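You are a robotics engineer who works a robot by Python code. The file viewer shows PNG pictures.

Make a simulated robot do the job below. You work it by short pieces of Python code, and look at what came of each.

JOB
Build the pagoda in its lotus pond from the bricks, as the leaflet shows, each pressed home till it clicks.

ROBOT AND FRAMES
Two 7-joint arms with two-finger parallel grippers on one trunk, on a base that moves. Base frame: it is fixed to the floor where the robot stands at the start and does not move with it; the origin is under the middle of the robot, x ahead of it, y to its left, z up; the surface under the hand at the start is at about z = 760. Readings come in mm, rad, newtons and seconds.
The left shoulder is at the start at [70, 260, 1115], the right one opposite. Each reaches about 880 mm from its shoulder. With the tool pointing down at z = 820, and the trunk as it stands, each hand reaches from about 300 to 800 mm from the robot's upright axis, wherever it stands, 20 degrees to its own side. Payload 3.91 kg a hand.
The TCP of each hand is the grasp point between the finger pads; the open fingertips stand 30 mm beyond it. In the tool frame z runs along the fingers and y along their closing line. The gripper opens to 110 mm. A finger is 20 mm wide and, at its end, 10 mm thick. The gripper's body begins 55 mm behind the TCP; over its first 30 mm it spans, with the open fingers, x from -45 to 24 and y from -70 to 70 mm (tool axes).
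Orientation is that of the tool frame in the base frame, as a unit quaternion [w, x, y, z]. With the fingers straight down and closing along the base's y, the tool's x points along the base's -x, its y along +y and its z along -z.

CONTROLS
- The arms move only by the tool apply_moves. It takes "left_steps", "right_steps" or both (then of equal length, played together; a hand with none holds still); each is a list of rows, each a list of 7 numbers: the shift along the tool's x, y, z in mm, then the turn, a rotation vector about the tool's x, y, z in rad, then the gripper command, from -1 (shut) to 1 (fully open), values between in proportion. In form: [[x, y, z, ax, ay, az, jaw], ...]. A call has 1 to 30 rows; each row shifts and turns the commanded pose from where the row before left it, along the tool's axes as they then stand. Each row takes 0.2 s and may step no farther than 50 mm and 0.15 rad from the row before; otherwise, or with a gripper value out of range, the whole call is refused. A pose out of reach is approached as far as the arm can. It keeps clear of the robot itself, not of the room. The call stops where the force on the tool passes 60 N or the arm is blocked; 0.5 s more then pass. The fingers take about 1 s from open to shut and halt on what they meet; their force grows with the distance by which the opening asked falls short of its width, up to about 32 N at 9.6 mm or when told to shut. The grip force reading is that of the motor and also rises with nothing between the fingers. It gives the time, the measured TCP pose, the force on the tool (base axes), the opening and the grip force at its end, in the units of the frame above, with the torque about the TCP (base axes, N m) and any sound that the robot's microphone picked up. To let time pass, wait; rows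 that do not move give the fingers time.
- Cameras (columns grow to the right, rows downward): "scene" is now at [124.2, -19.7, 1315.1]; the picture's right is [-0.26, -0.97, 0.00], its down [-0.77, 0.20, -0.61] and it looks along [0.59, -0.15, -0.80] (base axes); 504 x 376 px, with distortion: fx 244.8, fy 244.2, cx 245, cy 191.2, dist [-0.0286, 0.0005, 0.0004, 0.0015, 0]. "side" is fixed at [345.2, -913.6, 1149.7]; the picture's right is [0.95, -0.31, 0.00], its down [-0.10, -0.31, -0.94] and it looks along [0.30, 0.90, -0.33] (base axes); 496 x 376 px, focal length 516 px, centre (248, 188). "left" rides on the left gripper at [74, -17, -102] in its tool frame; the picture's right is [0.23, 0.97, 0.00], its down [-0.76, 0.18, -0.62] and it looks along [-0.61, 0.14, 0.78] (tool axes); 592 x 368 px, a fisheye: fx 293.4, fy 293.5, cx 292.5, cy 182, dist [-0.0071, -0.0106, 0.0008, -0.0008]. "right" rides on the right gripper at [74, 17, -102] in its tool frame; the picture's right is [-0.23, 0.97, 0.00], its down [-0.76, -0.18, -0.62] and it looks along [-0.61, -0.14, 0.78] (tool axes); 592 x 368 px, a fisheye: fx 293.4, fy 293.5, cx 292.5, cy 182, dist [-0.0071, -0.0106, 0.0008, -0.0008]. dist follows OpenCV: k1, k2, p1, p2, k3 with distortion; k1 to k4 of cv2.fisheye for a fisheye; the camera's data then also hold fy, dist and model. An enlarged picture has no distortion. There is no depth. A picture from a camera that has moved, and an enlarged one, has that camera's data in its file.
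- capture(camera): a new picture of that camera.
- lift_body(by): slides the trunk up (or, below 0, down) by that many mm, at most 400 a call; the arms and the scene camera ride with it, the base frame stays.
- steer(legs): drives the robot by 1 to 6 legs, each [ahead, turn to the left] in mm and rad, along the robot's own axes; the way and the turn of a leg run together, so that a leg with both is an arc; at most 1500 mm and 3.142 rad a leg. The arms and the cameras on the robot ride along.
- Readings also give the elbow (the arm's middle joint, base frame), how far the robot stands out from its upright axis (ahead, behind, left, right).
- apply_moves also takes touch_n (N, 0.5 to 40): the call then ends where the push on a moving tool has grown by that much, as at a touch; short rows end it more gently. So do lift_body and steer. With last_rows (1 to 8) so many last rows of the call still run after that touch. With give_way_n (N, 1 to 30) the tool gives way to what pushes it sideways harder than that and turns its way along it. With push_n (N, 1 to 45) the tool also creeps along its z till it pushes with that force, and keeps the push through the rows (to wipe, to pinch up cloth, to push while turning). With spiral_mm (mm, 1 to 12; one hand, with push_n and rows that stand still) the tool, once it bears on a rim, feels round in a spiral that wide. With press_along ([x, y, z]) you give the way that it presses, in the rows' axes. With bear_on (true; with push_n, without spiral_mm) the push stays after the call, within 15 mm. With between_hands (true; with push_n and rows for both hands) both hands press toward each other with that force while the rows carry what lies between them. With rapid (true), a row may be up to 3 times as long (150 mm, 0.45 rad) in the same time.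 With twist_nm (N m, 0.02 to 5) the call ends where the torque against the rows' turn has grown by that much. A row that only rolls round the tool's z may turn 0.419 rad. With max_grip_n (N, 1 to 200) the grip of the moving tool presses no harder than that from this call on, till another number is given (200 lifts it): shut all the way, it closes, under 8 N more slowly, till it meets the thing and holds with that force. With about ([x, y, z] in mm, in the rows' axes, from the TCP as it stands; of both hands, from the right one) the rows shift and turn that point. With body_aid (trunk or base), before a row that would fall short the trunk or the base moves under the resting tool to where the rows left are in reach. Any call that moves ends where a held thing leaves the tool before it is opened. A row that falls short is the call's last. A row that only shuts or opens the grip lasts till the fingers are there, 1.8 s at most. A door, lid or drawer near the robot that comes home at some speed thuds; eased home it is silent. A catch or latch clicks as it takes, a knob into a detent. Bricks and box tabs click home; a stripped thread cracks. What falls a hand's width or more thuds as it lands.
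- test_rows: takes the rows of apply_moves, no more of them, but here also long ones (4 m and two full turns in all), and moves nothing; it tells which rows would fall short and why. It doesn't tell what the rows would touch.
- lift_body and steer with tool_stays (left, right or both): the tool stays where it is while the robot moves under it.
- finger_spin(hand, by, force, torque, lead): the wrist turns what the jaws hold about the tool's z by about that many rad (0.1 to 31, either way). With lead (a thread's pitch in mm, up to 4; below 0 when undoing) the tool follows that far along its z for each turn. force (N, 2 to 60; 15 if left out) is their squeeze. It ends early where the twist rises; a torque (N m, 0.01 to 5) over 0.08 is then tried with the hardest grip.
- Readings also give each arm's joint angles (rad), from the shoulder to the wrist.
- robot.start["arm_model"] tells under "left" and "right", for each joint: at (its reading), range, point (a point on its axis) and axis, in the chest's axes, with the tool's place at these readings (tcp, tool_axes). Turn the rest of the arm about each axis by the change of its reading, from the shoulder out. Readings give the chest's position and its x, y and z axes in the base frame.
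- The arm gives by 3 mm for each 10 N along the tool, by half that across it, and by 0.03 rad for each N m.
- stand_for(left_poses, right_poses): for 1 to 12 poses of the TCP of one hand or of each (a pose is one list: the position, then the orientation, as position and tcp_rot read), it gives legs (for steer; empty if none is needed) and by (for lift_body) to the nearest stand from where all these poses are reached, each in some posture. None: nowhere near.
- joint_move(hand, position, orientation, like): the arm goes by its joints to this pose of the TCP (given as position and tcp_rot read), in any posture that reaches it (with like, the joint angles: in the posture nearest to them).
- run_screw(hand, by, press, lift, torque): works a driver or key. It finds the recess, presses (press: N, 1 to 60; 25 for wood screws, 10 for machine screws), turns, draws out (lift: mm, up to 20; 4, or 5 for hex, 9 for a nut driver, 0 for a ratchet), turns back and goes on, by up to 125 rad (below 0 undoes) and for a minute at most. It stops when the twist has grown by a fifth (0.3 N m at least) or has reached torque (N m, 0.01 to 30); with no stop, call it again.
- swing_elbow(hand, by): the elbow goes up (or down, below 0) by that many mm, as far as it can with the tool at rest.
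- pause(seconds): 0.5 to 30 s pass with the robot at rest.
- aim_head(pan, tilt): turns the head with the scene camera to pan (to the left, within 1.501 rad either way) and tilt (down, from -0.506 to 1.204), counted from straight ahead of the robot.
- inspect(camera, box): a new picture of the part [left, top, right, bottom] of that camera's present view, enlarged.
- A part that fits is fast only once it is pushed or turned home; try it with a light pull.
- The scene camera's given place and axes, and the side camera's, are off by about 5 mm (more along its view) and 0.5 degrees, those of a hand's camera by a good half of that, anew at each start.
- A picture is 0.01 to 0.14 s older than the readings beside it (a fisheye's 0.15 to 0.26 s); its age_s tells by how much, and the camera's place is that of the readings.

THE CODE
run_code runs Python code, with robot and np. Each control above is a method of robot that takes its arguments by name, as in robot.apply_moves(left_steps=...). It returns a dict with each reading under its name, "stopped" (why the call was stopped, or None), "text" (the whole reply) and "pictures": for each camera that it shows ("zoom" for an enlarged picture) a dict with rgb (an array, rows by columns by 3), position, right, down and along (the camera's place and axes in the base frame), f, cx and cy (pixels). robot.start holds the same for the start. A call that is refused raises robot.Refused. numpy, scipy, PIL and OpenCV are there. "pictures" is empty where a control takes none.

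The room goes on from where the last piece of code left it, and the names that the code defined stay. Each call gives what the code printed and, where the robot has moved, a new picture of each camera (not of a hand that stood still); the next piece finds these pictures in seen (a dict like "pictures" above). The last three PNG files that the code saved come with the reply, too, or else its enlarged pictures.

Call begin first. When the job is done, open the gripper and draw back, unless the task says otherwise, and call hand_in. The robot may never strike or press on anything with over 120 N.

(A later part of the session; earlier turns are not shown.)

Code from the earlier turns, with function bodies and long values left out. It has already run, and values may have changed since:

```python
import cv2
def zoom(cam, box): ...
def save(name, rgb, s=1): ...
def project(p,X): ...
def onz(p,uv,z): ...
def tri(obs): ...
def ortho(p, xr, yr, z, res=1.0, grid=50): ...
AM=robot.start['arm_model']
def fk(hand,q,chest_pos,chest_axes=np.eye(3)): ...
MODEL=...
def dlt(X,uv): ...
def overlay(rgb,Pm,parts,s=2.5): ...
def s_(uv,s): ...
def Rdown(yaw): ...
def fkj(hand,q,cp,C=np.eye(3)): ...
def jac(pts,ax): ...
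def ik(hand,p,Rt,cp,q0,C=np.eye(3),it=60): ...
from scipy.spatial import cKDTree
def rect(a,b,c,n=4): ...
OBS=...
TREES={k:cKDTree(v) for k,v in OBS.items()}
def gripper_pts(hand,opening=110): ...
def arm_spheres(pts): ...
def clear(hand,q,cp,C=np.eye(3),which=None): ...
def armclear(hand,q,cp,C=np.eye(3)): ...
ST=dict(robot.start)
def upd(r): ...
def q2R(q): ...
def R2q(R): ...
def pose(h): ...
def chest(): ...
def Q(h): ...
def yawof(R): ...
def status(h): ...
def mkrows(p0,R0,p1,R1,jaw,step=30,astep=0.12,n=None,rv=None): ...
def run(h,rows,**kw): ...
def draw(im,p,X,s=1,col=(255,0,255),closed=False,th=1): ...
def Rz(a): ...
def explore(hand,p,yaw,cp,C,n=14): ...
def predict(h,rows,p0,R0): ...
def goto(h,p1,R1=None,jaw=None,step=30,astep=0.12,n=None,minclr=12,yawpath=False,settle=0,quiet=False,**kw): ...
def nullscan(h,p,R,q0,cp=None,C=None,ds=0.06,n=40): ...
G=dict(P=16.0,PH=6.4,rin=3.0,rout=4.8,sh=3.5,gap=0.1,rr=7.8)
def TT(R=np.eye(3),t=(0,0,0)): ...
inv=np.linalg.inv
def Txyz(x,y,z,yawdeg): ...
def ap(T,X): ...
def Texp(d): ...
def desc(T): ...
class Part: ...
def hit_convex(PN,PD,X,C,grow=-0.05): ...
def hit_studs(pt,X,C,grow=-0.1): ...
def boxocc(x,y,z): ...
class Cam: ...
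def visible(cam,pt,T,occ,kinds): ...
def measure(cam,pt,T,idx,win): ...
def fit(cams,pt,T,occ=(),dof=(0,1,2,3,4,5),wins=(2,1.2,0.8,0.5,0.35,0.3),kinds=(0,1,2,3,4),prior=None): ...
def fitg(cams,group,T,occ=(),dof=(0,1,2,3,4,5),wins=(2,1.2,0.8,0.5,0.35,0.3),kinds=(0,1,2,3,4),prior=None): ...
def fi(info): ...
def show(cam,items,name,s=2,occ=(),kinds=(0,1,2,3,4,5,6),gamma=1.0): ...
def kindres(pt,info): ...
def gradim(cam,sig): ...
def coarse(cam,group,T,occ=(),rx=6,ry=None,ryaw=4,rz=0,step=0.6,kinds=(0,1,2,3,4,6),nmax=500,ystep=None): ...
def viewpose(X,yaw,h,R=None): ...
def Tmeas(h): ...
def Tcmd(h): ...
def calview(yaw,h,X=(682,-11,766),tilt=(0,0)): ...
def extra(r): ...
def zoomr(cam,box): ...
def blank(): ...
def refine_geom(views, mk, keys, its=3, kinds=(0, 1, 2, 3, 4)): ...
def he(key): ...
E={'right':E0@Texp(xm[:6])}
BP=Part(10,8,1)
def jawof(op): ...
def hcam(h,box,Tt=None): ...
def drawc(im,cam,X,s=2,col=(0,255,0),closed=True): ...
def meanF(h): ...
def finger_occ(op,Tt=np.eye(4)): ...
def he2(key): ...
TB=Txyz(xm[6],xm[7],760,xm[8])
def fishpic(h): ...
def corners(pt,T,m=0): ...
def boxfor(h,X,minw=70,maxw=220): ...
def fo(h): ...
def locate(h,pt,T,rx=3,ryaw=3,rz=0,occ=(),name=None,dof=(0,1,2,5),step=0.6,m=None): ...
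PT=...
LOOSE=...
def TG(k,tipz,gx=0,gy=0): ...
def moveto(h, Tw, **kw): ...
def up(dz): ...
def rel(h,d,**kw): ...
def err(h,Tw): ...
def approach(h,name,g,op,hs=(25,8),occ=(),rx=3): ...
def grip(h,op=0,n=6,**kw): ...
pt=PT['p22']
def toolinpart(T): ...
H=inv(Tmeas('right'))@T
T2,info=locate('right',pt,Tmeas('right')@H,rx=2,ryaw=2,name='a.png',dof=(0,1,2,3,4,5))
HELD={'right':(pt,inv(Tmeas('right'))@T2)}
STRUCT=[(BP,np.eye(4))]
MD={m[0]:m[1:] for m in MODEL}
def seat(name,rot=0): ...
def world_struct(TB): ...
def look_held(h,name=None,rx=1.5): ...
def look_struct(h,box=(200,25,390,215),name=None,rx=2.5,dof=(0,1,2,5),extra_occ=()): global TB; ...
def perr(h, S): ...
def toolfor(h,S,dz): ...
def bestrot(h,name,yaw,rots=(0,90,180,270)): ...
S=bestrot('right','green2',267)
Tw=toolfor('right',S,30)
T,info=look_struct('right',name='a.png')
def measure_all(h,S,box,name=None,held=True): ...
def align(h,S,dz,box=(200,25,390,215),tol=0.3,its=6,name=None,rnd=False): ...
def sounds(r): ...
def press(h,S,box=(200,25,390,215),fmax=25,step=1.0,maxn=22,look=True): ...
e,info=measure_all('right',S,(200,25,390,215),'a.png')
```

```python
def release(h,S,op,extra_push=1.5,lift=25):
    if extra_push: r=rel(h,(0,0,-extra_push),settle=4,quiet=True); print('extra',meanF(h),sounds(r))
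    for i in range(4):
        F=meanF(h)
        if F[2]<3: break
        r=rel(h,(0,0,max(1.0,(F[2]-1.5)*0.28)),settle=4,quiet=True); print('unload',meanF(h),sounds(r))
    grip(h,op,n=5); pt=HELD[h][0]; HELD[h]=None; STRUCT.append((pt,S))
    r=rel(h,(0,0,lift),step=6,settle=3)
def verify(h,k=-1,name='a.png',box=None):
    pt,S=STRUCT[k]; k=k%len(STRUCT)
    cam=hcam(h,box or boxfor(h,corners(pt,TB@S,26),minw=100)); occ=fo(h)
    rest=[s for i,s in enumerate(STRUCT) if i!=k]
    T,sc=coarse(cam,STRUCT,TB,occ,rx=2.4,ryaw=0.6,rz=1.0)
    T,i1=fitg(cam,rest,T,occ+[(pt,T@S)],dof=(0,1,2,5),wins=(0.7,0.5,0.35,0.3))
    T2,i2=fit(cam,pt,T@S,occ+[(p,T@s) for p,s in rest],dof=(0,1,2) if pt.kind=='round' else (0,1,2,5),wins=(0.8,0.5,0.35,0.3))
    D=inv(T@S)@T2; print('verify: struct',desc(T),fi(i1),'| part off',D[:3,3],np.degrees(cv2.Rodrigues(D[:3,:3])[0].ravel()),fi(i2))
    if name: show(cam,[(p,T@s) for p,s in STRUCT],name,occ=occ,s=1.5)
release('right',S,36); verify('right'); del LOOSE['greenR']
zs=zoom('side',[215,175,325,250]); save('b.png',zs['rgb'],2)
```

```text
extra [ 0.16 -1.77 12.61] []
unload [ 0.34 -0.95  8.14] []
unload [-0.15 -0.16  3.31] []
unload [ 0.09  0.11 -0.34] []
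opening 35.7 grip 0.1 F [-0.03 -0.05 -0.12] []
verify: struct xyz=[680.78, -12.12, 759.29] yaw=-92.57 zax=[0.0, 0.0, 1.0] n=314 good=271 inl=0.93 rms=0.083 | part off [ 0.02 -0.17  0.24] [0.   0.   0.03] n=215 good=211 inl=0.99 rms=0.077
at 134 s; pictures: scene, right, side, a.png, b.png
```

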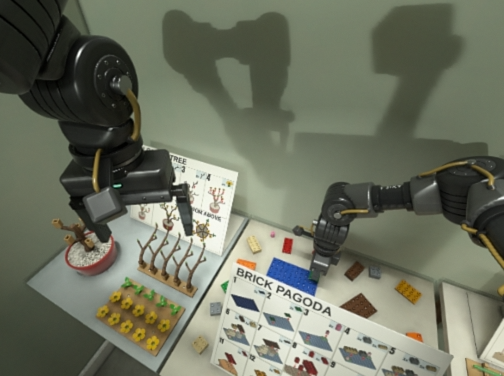

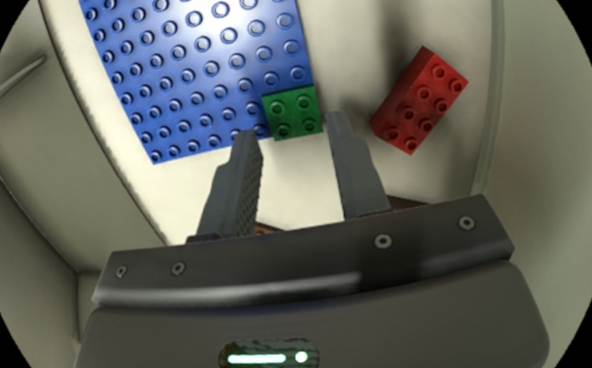

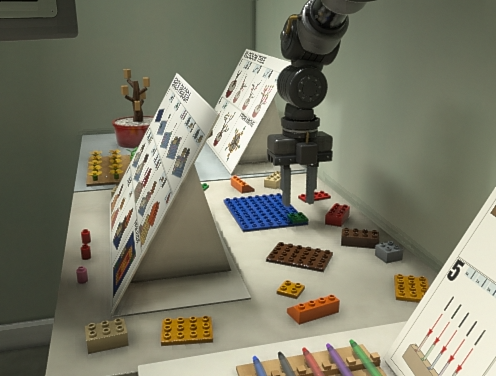

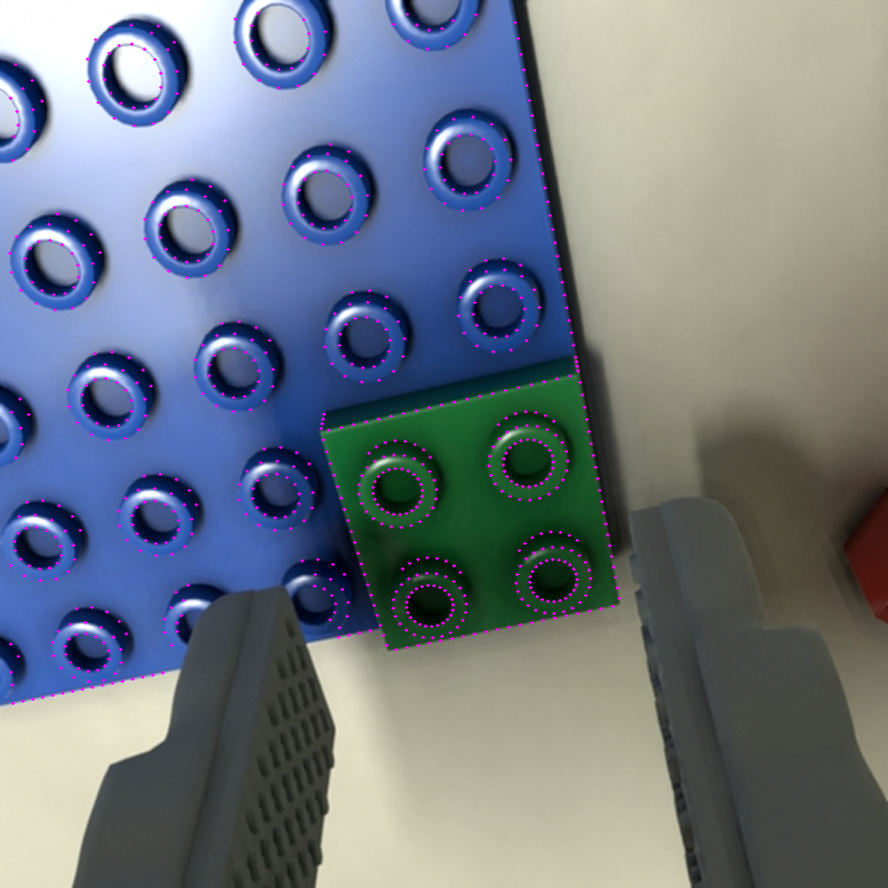

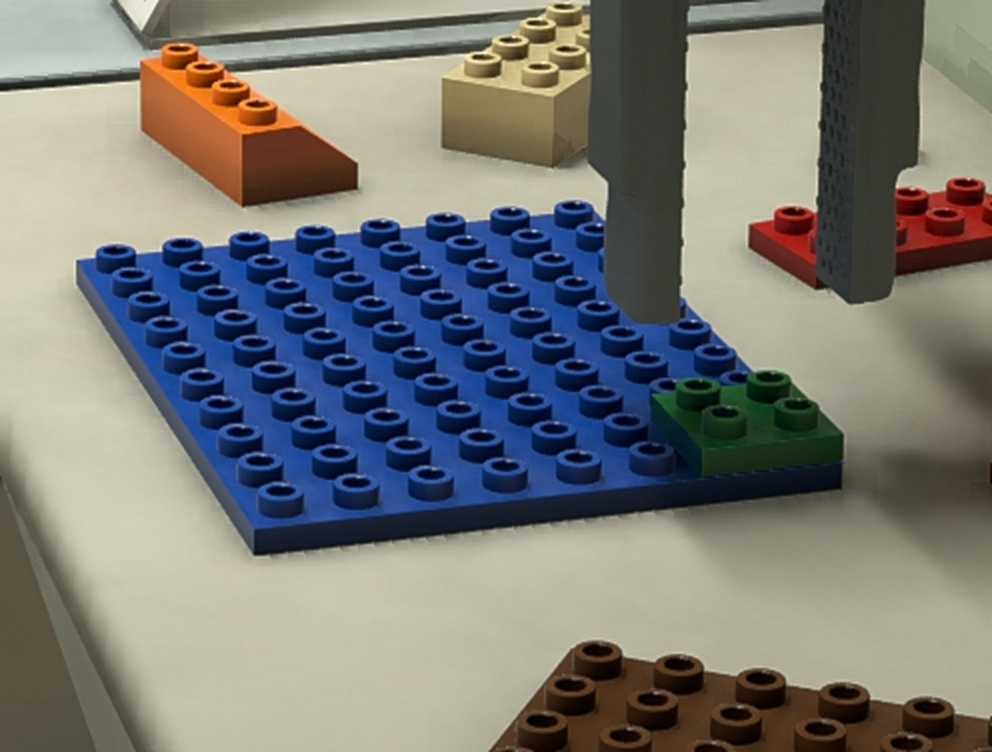

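```python
goto('right',(700,-40,900),180); goto('right',(680,40,900),100,jaw=1,settle=2); status('right')
pf=robot.capture(camera='right')['pictures']['right']; pA=dict(fishpic('right'),rgb=pf['rgb'])
save('a.png',ortho(pA,(380,900),(-20,330),766,0.5))
pl=robot.capture(camera='left')['pictures']['left']
zl=zoomr('left',[170,20,380,230]); save('b.png',zl['rgb'],2)
ps=robot.capture(camera='scene')['pictures']['scene']; zs=zoomr('scene',[110,190,290,325]); save('c.png',zs['rgb'],2)
```

```text
right t=139.7 p=[680.6  40.1 900.2] yaw=99.82 zax=[-0.0043, 0.001, -1.0] open=109.9 grip=0.1 F=[0.5, 0.9, 0.4] stop=None
   q=[ 1.47  0.3  -1.87  1.61 -1.24 -0.11  1.62] chest=[ 166.   -76.3 1291.6] clr={'leaf': (100, 70), 'wall': (74, 119)}
at 140 s; pictures: scene, right, side, a.png, b.png, c.png
```

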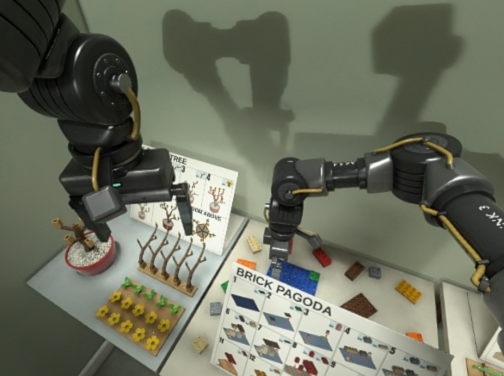

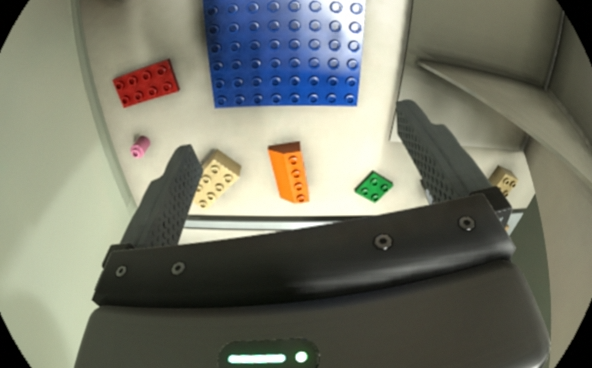

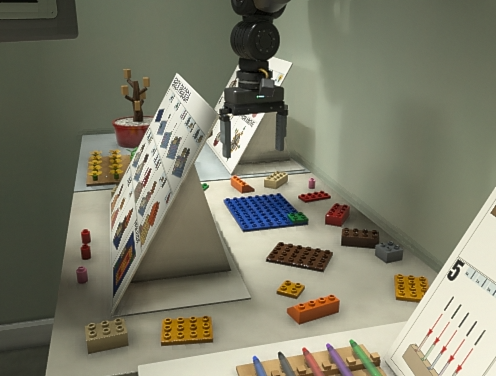

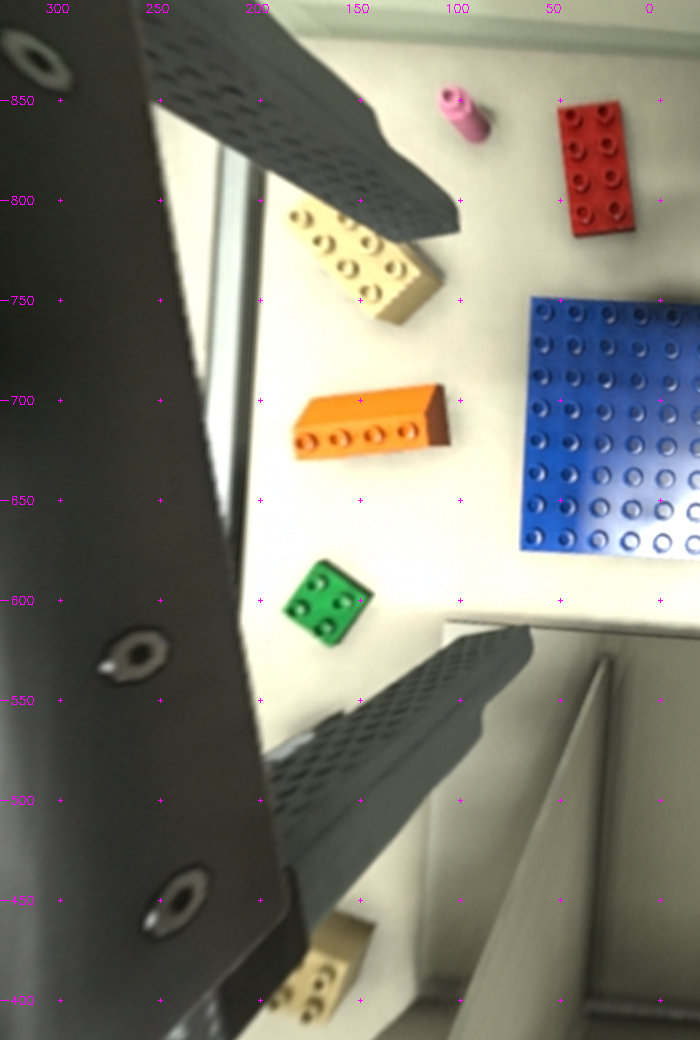

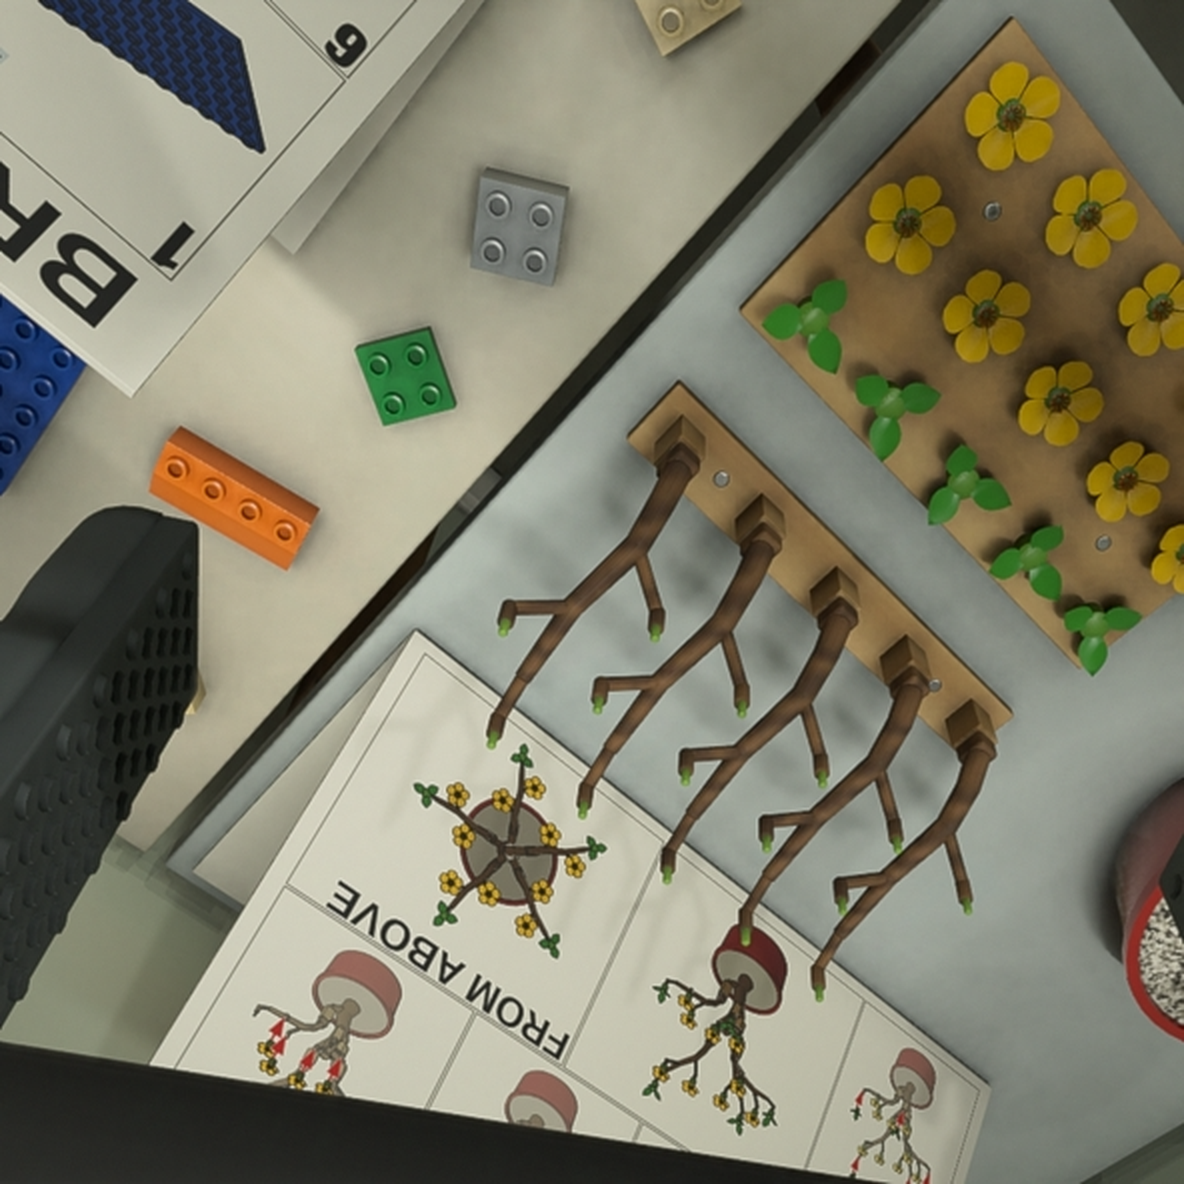

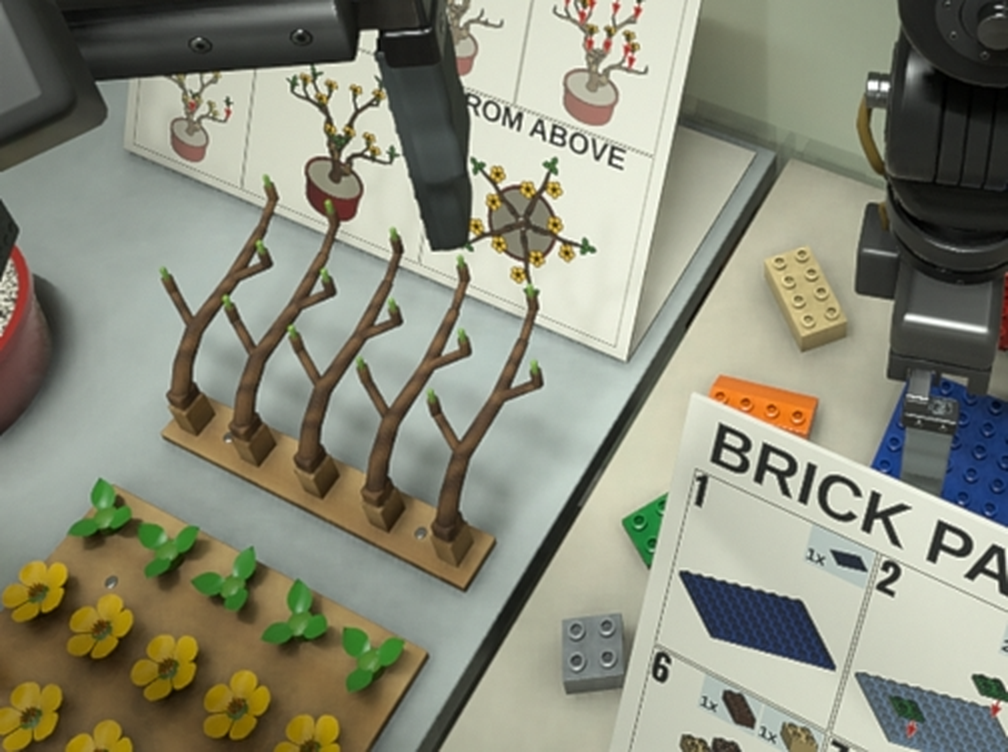

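```python
tw=[]
for a,b in [((492,744),(531,288)),((503,633),(534,363)),((656,637),(431,394)),((819,997),(266,178)),((968,910),(164,270)),((683,460),(450,520)),((131,396),(694,393)),((415,630),(627,360))]:
    X,res=tri([(zl,s_(a,2)),(zs,s_(b,2))]); print(X,res); tw.append(X)
g=onz(zl,[s_(u,2) for u in [(483,180),(568,195),(554,285),(470,268)]],779); print('grey',g.mean(0),np.degrees(np.arctan2(*(g[2]-g[3])[1::-1])))
g=onz(zl,[s_(u,2) for u in [(355,345),(431,328),(456,406),(384,425)]],766); print('green',g.mean(0),np.degrees(np.arctan2(*(g[2]-g[3])[1::-1])))
for n,T in [('greenL',Txyz(599,166,760,50)),('slopeL',Txyz(690,138,760,186)),('redpl',Txyz(816,32,760,5)),('pinkB',Txyz(836,94,760,0)),('tan24',Txyz(772,141,760,39))]:
    k=LOOSE[n][0]; T,info=locate('right',PT[k],T,rx=8,ryaw=10,name={'slopeL':'a.png','pinkB':'b.png','tan24':'c.png'}.get(n)); print(n,desc(T),fi(info)); LOOSE[n]=(k,T)
```

```text
[671.24 278.91 838.84] [array([-1.4,  1.8]), array([-0.7,  1.6])]
[626.03 252.13 840.34] [array([-1.9,  2. ]), array([-1. ,  1.7])]
[594.79 304.07 823.5 ] [array([-2.3,  1.8]), array([-1.4,  1.8])]
[703.35 503.47 804.78] [array([-0.6,  0.9]), array([-0.4,  0.8])]
[616.58 519.54 803.13] [array([-2.7,  0.9]), array([-2.1,  1.3])]
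[546.1  272.77 782.61] [array([-6.4,  3.3]), array([-4.2,  3.8])]
[ 553.2   114.68 1007.89] [array([-2.5,  3.1]), array([-1. ,  2.1])]
[707.06 241.86 728.16] [array([-2.1,  2.5]), array([-1.1,  2.2])]
grey [516.39 174.57 779.  ] 119.7705195936902
green [592.09 171.97 766.  ] 144.72554033858702
greenL xyz=[597.16, 169.12, 760.11] yaw=54.39 zax=[0.0, 0.0, 1.0] n=260 good=253 inl=0.99 rms=0.049
slopeL xyz=[688.57, 142.08, 759.97] yaw=-173.37 zax=[0.0, 0.0, 1.0] n=223 good=219 inl=0.99 rms=0.063
redpl xyz=[816.32, 32.96, 759.88] yaw=6.87 zax=[0.0, 0.0, 1.0] n=456 good=438 inl=0.97 rms=0.069
pinkB xyz=[839.06, 95.99, 759.99] yaw=0.00 zax=[0.0, 0.0, 1.0] n=92 good=87 inl=0.96 rms=0.080
tan24 xyz=[771.39, 145.19, 760.09] yaw=43.44 zax=[0.0, 0.0, 1.0] n=321 good=317 inl=1.00 rms=0.056
at 140 s; pictures: a.png, b.png, c.png
```

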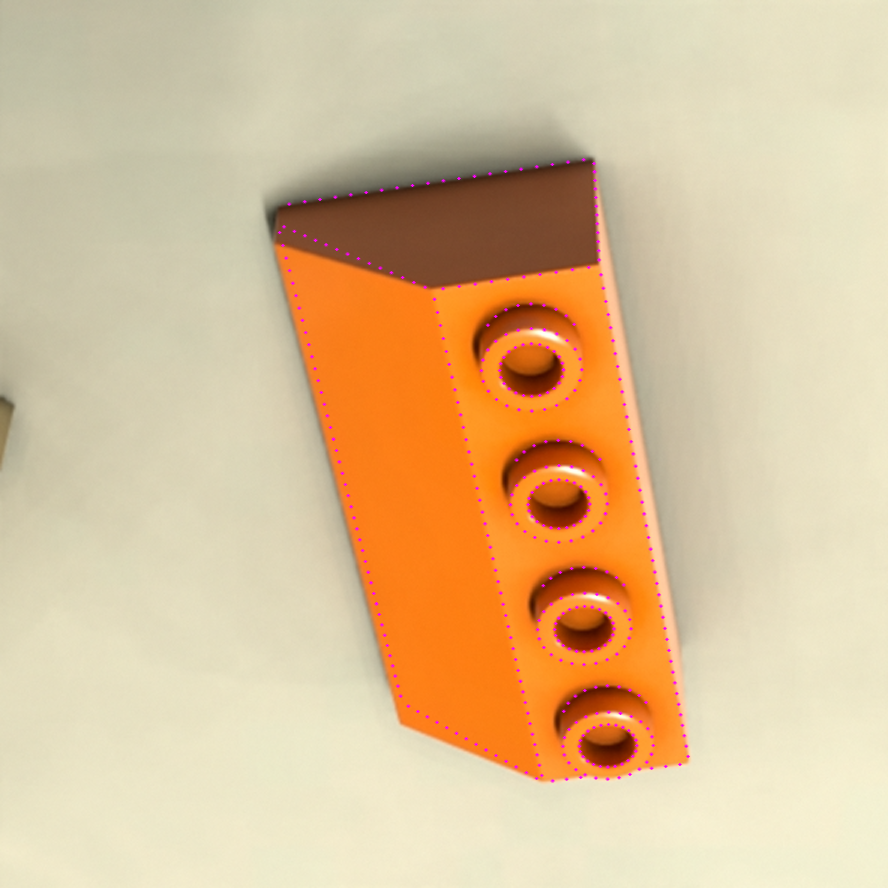

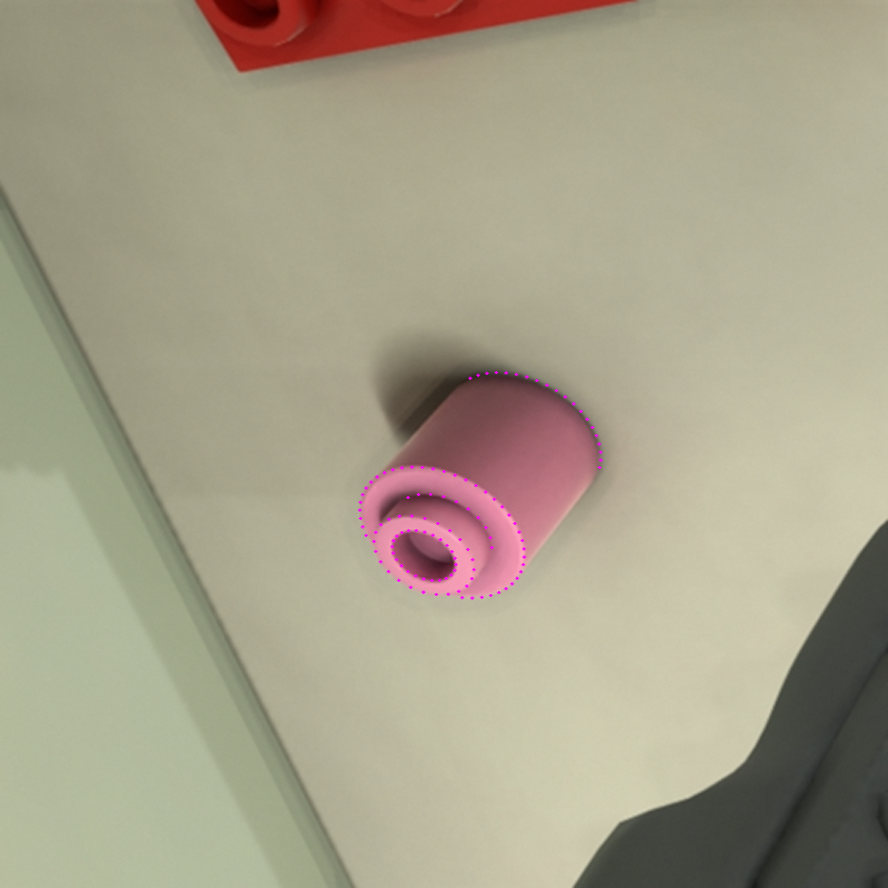

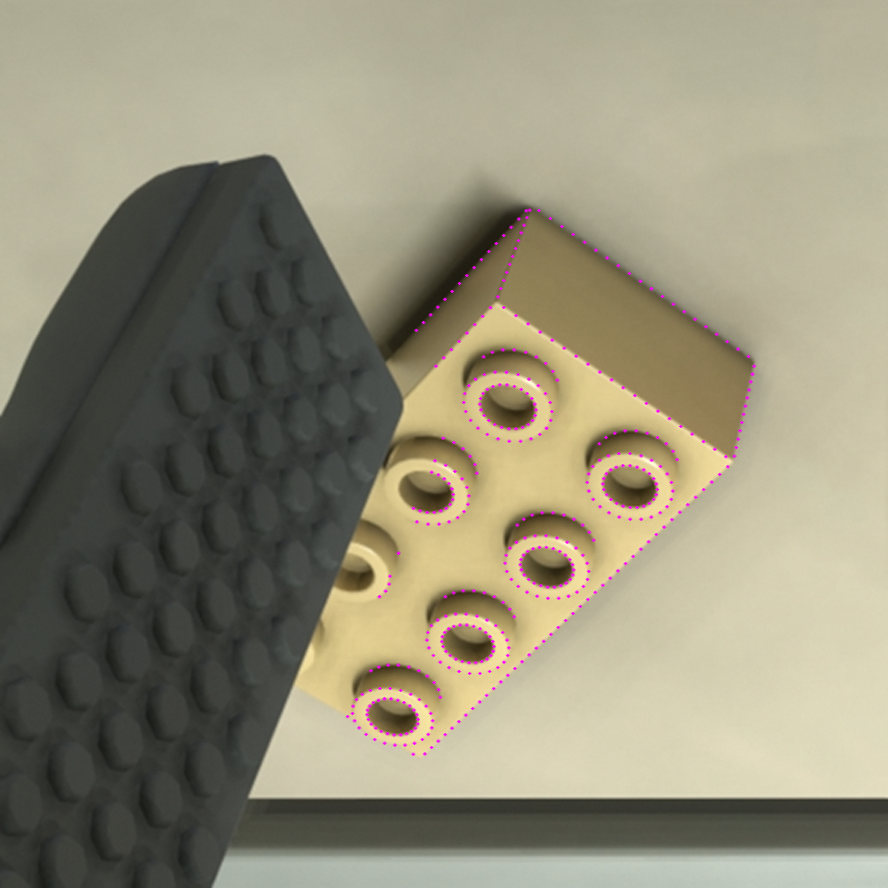

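```python
G['lip']=6.4; PT['slope']=Part(2,4,3,'slope'); LOOSE['greyL']=('b22',Txyz(521,172,760,29.5))
def sideprofile(yaw,name):
    goto('right',(690,-40,850),yaw,jaw=jawof(34),settle=2)
    z=zoomr('side',[170,0,400,215]); Tm=Tmeas('right')
    # orthographic resample on the vertical plane through the TCP facing the camera
    ax=Tm[:3,0] if abs(Tm[:3,0]@z['right'])>0.7 else Tm[:3,1]
    a=np.arange(-130,130,0.3); zz=np.arange(-290,50,0.3); A,Z=np.meshgrid(a,zz)
    X=Tm[:3,3]+A.reshape(-1,1)*ax+Z.reshape(-1,1)*Tm[:3,2]; uv=project(z,X).astype(np.float32)
    im=cv2.remap((255*(z['rgb']/255.)**0.7).astype(np.uint8),uv[:,0].reshape(A.shape),uv[:,1].reshape(A.shape),cv2.INTER_CUBIC)
    for v in range(-120,130,20): c=int((v+130)/0.3); cv2.line(im,(c,0),(c,im.shape[0]),(255,0,255),1); cv2.putText(im,str(v),(c+2,12),0,0.45,(255,255,0),1)
    for v in range(-280,50,20): c=int((v+290)/0.3); cv2.line(im,(0,c),(im.shape[1],c),(255,0,255),1); cv2.putText(im,str(v),(2,c-2),0,0.45,(255,255,0),1)
    save(name,im)
sideprofile(158.5,'a.png'); sideprofile(248.5,'b.png')
goto('right',(690,-40,900),170); goto('right',(665,100,990),110,jaw=1,settle=2); status('right')
zr2=zoomr('right',[215,70,395,225]); Tm=Tmeas('right')@E['right']; zr2.update(position=Tm[:3,3],right=Tm[:3,0],down=Tm[:3,1],along=Tm[:3,2]); save('c.png',zr2['rgb'],2)
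```

```text
right t=151.6 p=[664.1  99.6 988.8] yaw=109.95 zax=[0.0, -0.0, -1.0] open=109.8 grip=0.0 F=[-0.9, 0.6, 0.1] stop=None
   q=[ 1.7   0.14 -1.93  1.59 -1.23  0.12  1.58] chest=[ 166.3  -75.8 1293.2] clr={'leaf': (116, 48)}
at 152 s; pictures: scene, right, side, a.png, b.png, c.png
```

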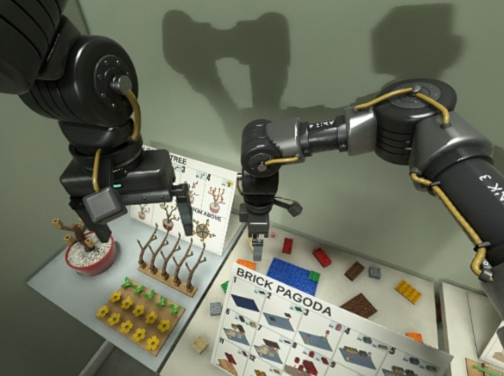

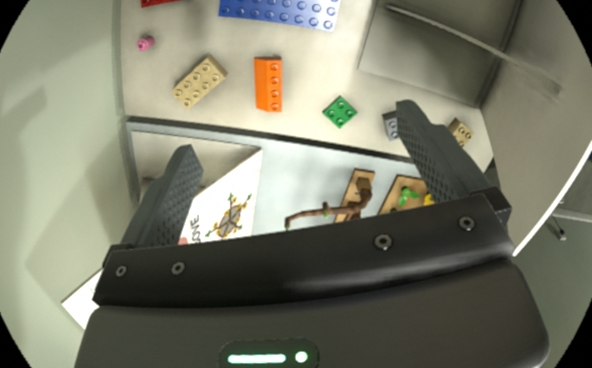

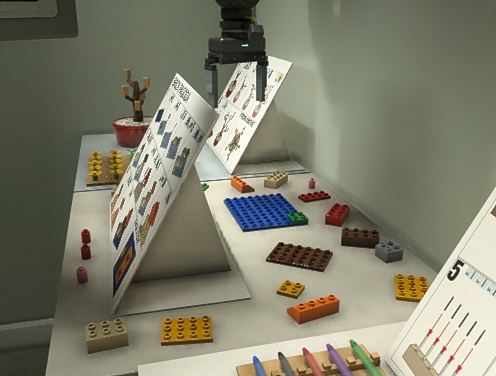

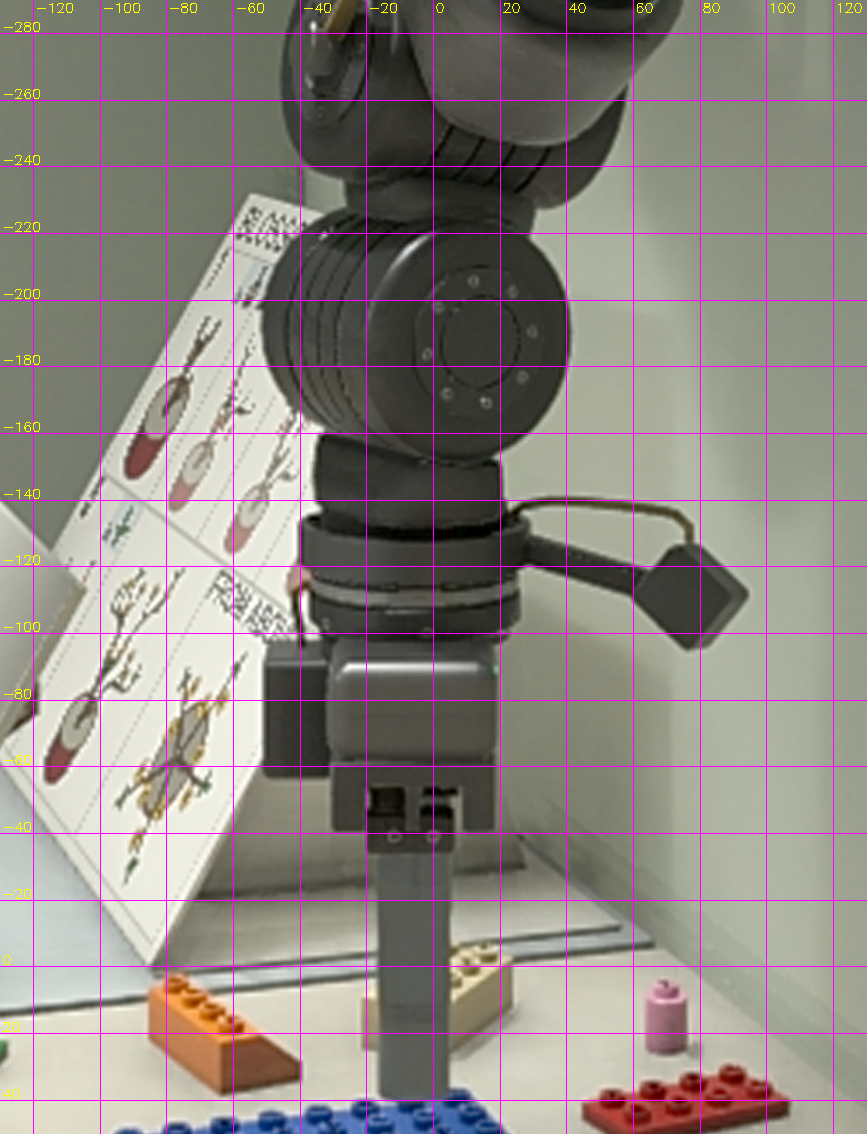

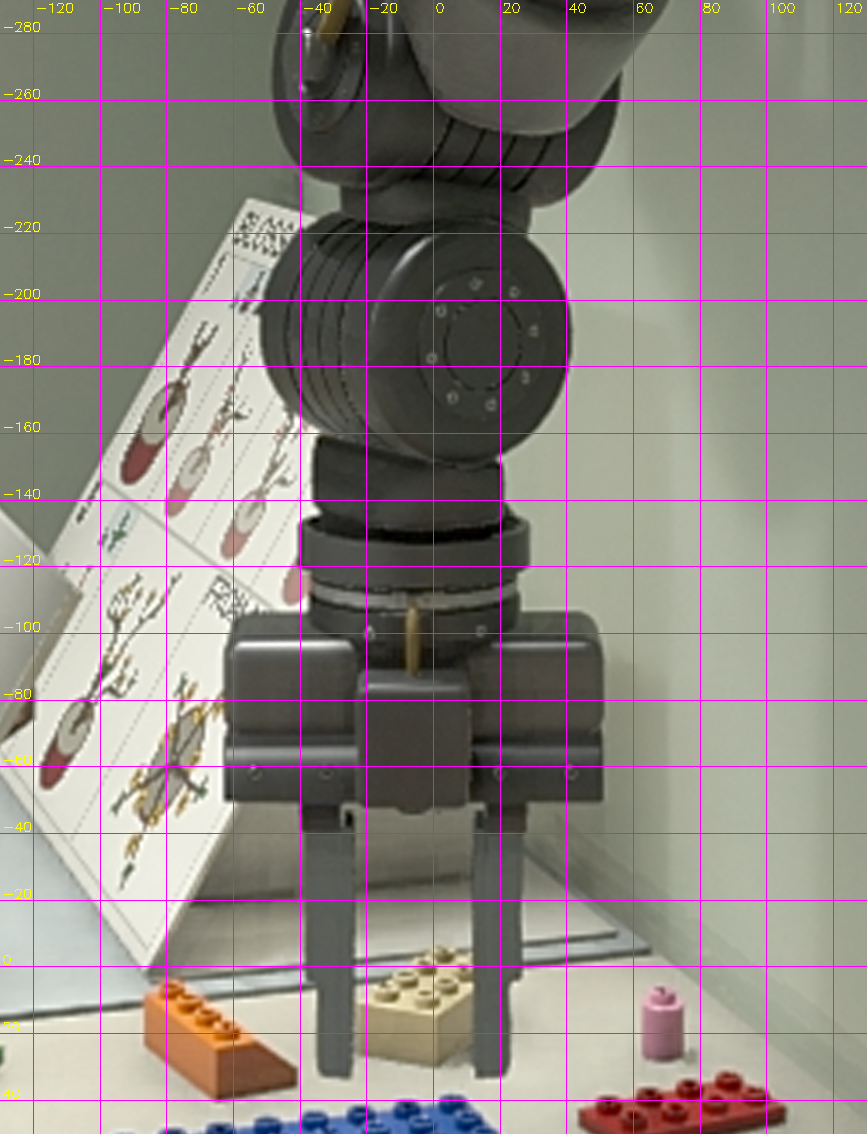

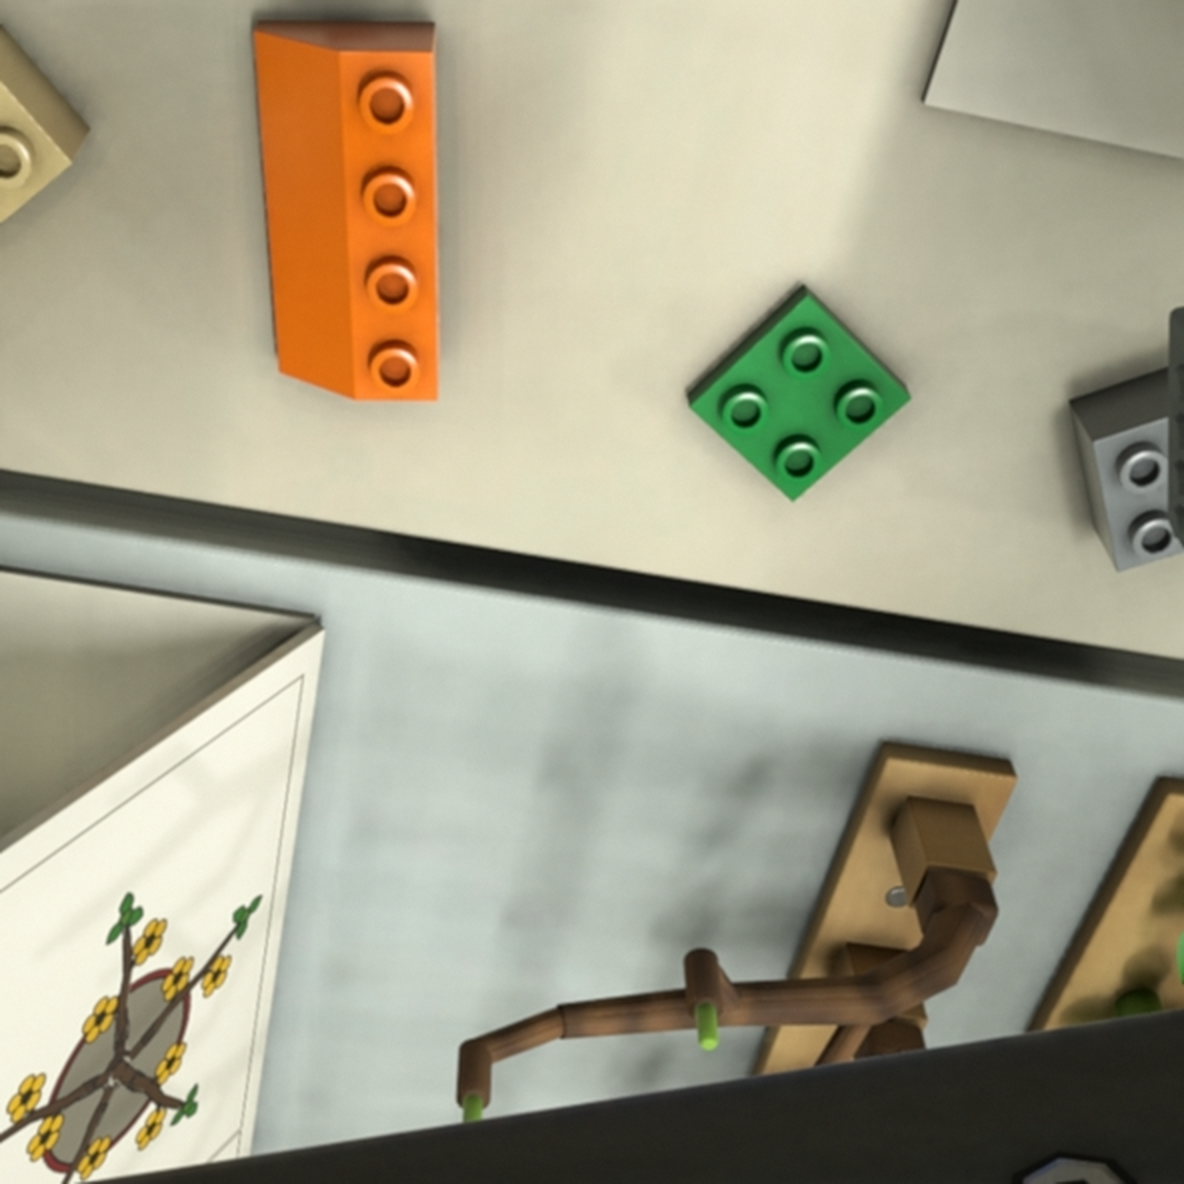

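```python
tw={}
for n,a,b,c in [('side',(503,633),(534,363),(709,1046)),('main',(497,722),(532,310),(472,1098)),('base',(683,460),(450,520),(962,900)),('blossom',(415,630),(627,360),(322,628))]:
    X,res=tri([(zl,s_(a,2)),(zs,s_(b,2)),(zr2,s_(c,2))]); print(n,X,res); tw[n]=X
def gripper_pts(hand,opening=60):
    L=[]
    def box(x,y,z,n=8):
        g=np.meshgrid(*[np.linspace(a,b,max(2,int((b-a)/n)+2)) for a,b in (x,y,z)]); P=np.stack([k.ravel() for k in g],1)
        on=np.isin(P[:,0],x)|np.isin(P[:,1],y)|np.isin(P[:,2],z); L.append(P[on])
    box((-24,24),(-57,57),(-103,-55)); box((-45,-24),(-17,17),(-115,-56)); box((-30,30),(-30,30),(-135,-103))
    sy=-17 if hand=='left' else 17
    box((62,101),(sy-19,sy+19),(-132,-93)); box((30,85),(min(0,sy)-6,max(0,sy)+6),(-143,-110))
    for sg in (-1,1): box((-12,12),tuple(sorted((sg*opening/2,sg*(opening/2+16)))),(-55,2)); box((-10,10),tuple(sorted((sg*opening/2,sg*(opening/2+10)))),(2,30))
    return np.vstack(L)
GP={h:gripper_pts(h,80) for h in AM}
def arm_spheres(pts):
    S=[]
    def seg(a,b,r,n=12):
        for t in np.linspace(0,1,n): S.append(np.r_[a+t*(b-a),r])
    seg(pts[1],pts[3],50); S.append(np.r_[pts[3],70]); seg(pts[3],pts[4],40); S.append(np.r_[pts[4],56]); S.append(np.r_[pts[5],52]); seg(pts[5],pts[6],36,4)
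    return np.array(S)
def clear(hand,q,cp,C=np.eye(3),which=None):
    pts,ax,R=fkj(hand,q,cp,C); S=arm_spheres(pts); Gp=GP[hand]@R.T+pts[7]; out={}
    for k,t in TREES.items():
        if which and k not in which: continue
        out[k]=(round(float((t.query(S[:,:3],distance_upper_bound=250)[0]-S[:,3]).clip(None,200).min())),round(float(t.query(Gp,distance_upper_bound=100)[0].clip(None,100).min())))
    return out
def segpts(a,b): return np.linspace(a,b,30)
b0=np.array([tw['base'][0],tw['base'][1],765]); tip=tw['main']+[0,0,14]; mid=0.5*(tw['base']+tw['main'])+[-8,0,12]
one=np.vstack([segpts(b0,tw['base']),segpts(tw['base'],mid),segpts(mid,tip),segpts(mid,tw['side']),segpts(mid,mid+[-15,35,5])])
one=np.vstack([one+d for d in [(0,0,5),(0,-5,0),(5,0,0),(-5,0,0)]])
OBS['branches']=np.vstack([one+np.array([2.5,47,0])*k for k in range(5)])
OBS['blossom']=rect((832,214,1030),(856,620,1030),(686,222,765))
OBS['leaf']=np.vstack([rect((540,114,1031),(512,-303,1031),(394,123,763)),rect((545,114,1028),(517,-303,1028),(399,123,760))])
TREES={k:cKDTree(v) for k,v in OBS.items()}
def probe(h,Tw,cp=None,C=None,q0=None):
    if cp is None: cp,C=chest()
    q,ok=ik(h,Tw[:3,3],Tw[:3,:3],cp,Q(h) if q0 is None else q0,C)
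    return ok,q,{k:v for k,v in clear(h,q,cp,C).items() if min(v)<60}
for n,tz in [('greenL',6.5),('greyL',6),('tan24',6),('slopeL',6),('pinkB',6)]:
    for k in range(4):
        Tw=LOOSE[n][1]@TG(k,tz); yw=yawof(Tw[:3,:3])%360; q0=Q('right'); q0[6]=np.clip(q0[6]-np.radians(yw-110),-2.9,2.9)
        print(n,k,round(yw),*probe('right',Tw,q0=q0))
```

```text
side [610.21 242.7  872.38] [array([-4.7, -0.7]), array([-3.9,  0.3]), array([-0.9, -2.2])]
main [647.43 265.94 863.95] [array([-3.7,  0.3]), array([-3.9, -2.5]), array([ 6.1, -9.6])]
base [541.15 267.99 796.7 ] [array([-7.3,  1.2]), array([-4.9,  3.4]), array([-2.1,  1.4])]
blossom [688.2  233.71 763.33] [array([-4.5,  0.3]), array([-3.7,  1.2]), array([-1.3, -1.9])]
greenL 0 54 True [ 1.32 -0.17 -2.1   1.1  -1.03 -0.01  2.44] {'leaf': (29, 16), 'stand': (117, 52), 'branches': (56, 22)}
greenL 1 144 True [ 1.32 -0.17 -2.1   1.1  -1.03 -0.01  0.87] {'leaf': (29, 64), 'blossom': (130, 55), 'branches': (56, 8)}
greenL 2 234 True [ 1.32 -0.17 -2.1   1.1  -1.03 -0.01 -0.7 ] {'leaf': (29, 71), 'branches': (56, 16)}
greenL 3 324 True [ 1.32 -0.17 -2.1   1.1  -1.03 -0.01 -2.27] {'leaf': (29, 64), 'blossom': (130, 55), 'branches': (56, 8)}
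greyL 0 30 True [ 1.2  -0.19 -1.91  1.22 -1.2  -0.25  2.96] {'leaf': (5, 15), 'branches': (89, 52)}
greyL 1 120 True [ 1.29 -0.23 -2.09  1.26 -1.06 -0.12  1.5 ] {'leaf': (5, 9), 'stand': (88, 35), 'branches': (89, 48)}
greyL 2 210 True [ 1.29 -0.23 -2.09  1.26 -1.06 -0.12 -0.07] {'leaf': (5, 19), 'branches': (89, 22)}
greyL 3 300 True [ 1.29 -0.23 -2.09  1.26 -1.06 -0.12 -1.64] {'leaf': (5, 9), 'branches': (89, 48)}
tan24 0 43 False [ 1.23 -0.28 -2.56  0.27 -0.86  0.67  2.28] {'leaf': (58, 100), 'wall': (57, 52), 'blossom': (29, 17)}
tan24 1 133 False [ 1.11 -0.36 -2.56  0.04 -0.99  0.77  0.52] {'leaf': (16, 100), 'blossom': (37, 21)}
tan24 2 223 False [ 1.29 -0.23 -2.56  0.46 -0.78  0.62 -0.75] {'wall': (58, 15), 'blossom': (30, 18)}
tan24 3 313 False [ 1.34 -0.19 -2.56  0.6  -0.72  0.56 -2.23] {'wall': (61, 58), 'blossom': (35, 12)}
slopeL 0 187 True [ 1.32 -0.1  -2.13  0.91 -0.99  0.11 -0.1 ] {'blossom': (73, 23)}
slopeL 1 277 True [ 1.32 -0.1  -2.13  0.91 -0.99  0.11 -1.67] {'blossom': (73, 34), 'bstand': (132, 59), 'branches': (101, 35)}
slopeL 2 7 True [ 1.29 -0.08 -2.04  0.88 -1.05  0.05  2.98] {'blossom': (73, 23)}
slopeL 3 97 True [ 1.32 -0.1  -2.13  0.91 -0.99  0.11  1.47] {'blossom': (73, 43)}
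pinkB 0 0 False [ 1.27 -0.13 -2.56  0.34 -0.77  0.66  2.99] {'wall': (-3, 1)}
pinkB 1 90 False [ 1.17 -0.21 -2.56  0.07 -0.87  0.81  1.3 ] {'leaf': (46, 100), 'wall': (1, 0)}
pinkB 2 180 False [ 1.17 -0.21 -2.56  0.07 -0.87  0.81 -0.27] {'leaf': (46, 100), 'wall': (1, 0)}
pinkB 3 270 False [ 1.17 -0.21 -2.56  0.07 -0.87  0.81 -1.84] {'leaf': (46, 100), 'wall': (1, 1), 'blossom': (77, 43)}
at 152 s; pictures: none, as the robot has not moved
```

```python
def offT(d): return TT(t=(0,0,d)) if np.isscalar(d) else TT(t=d)
def approach(h,name,g,op,hs=(25,8),occ=(),rx=3,**kw):
    k,T=LOOSE[name]; pt=PT[k]
    for i,dz in enumerate(hs):
        moveto(h,offT(dz)@T@g,jaw=jawof(op),settle=3,step=15,**kw)
        T,info=locate(h,pt,T,rx=rx if i==0 else 2,ryaw=3,occ=occ,name='a.png' if i==len(hs)-1 else None); LOOSE[name]=(k,T)
        print(name,desc(T),fi(info),'err',err(h,offT(dz)@T@g))
        if info['inl']<0.7 or info['ng']<40: raise RuntimeError('poor fit')
    return T
def take(h,name,g,force=200,lift=(0,0,12),**kw):
    k,T=LOOSE[name]; pt=PT[k]
    moveto(h,T@g,settle=3,step=3,**kw); print('F',meanF(h))
    T,info=locate(h,pt,T,rx=1.5,ryaw=1); print('before',desc(inv(T)@Tmeas(h)),fi(info))
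    grip(h,0,n=8,max_grip_n=force)
    T,info=locate(h,pt,T,rx=2,ryaw=2); print('after',desc(inv(T)@Tmeas(h)),fi(info))
    HELD[h]=(pt,inv(Tmeas(h))@T)
    rel(h,lift,step=5,settle=3,**kw)
    T,info=look_held(h,'a.png'); print('held',desc(inv(HELD[h][1])),fi(info),ST[h+'_opening']); status(h)
goto('right',(675,90,860),100,jaw=jawof(29.5)); goto('right',(665,110,835),54.4); status('right')
g=TG(0,6.5)
T=approach('right','greenL',g,29.5,hs=((16,-8,22),(4,-2,7),(0,0,2.5))); status('right')
```

```text
right t=155.6 p=[664.3 109.5 833.2] yaw=54.26 zax=[-0.0018, -0.0009, -1.0] open=30.0 grip=0.1 F=[0.0, 0.0, -0.3] stop=None
   q=[ 1.32  0.08 -1.88  1.23 -1.18 -0.12  2.27] chest=[ 165.8  -76.2 1295.3] clr={'leaf': (69, 61), 'stand': (145, 71)}
greenL xyz=[596.08, 168.75, 759.31] yaw=54.42 zax=[0.0, 0.0, 1.0] n=194 good=192 inl=1.00 rms=0.043 err [-1.72  0.35 -1.69  0.05 -0.1   0.16]
greenL xyz=[595.64, 168.24, 759.8] yaw=54.35 zax=[0.0, 0.0, 1.0] n=195 good=181 inl=0.98 rms=0.045 err [ 0.34 -0.06  0.1  -0.21  0.41 -0.42]
greenL xyz=[597.24, 168.35, 759.06] yaw=54.25 zax=[0.0, 0.0, 1.0] n=198 good=179 inl=0.99 rms=0.048 err [ 0.14 -0.35 -0.14  0.1  -0.2  -0.  ]
right t=159.3 p=[597.1 168.7 798.5] yaw=54.26 zax=[-0.0036, -0.0018, -1.0] open=30.0 grip=0.0 F=[0.2, -0.2, 0.2] stop=None
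   q=[ 1.25 -0.14 -1.92  1.07 -1.16 -0.14  2.33] chest=[ 166.5  -75.  1290.4] clr={'leaf': (34, 16), 'stand': (118, 53), 'branches': (56, 22)}
at 159 s; pictures: scene, right, side, a.png
```

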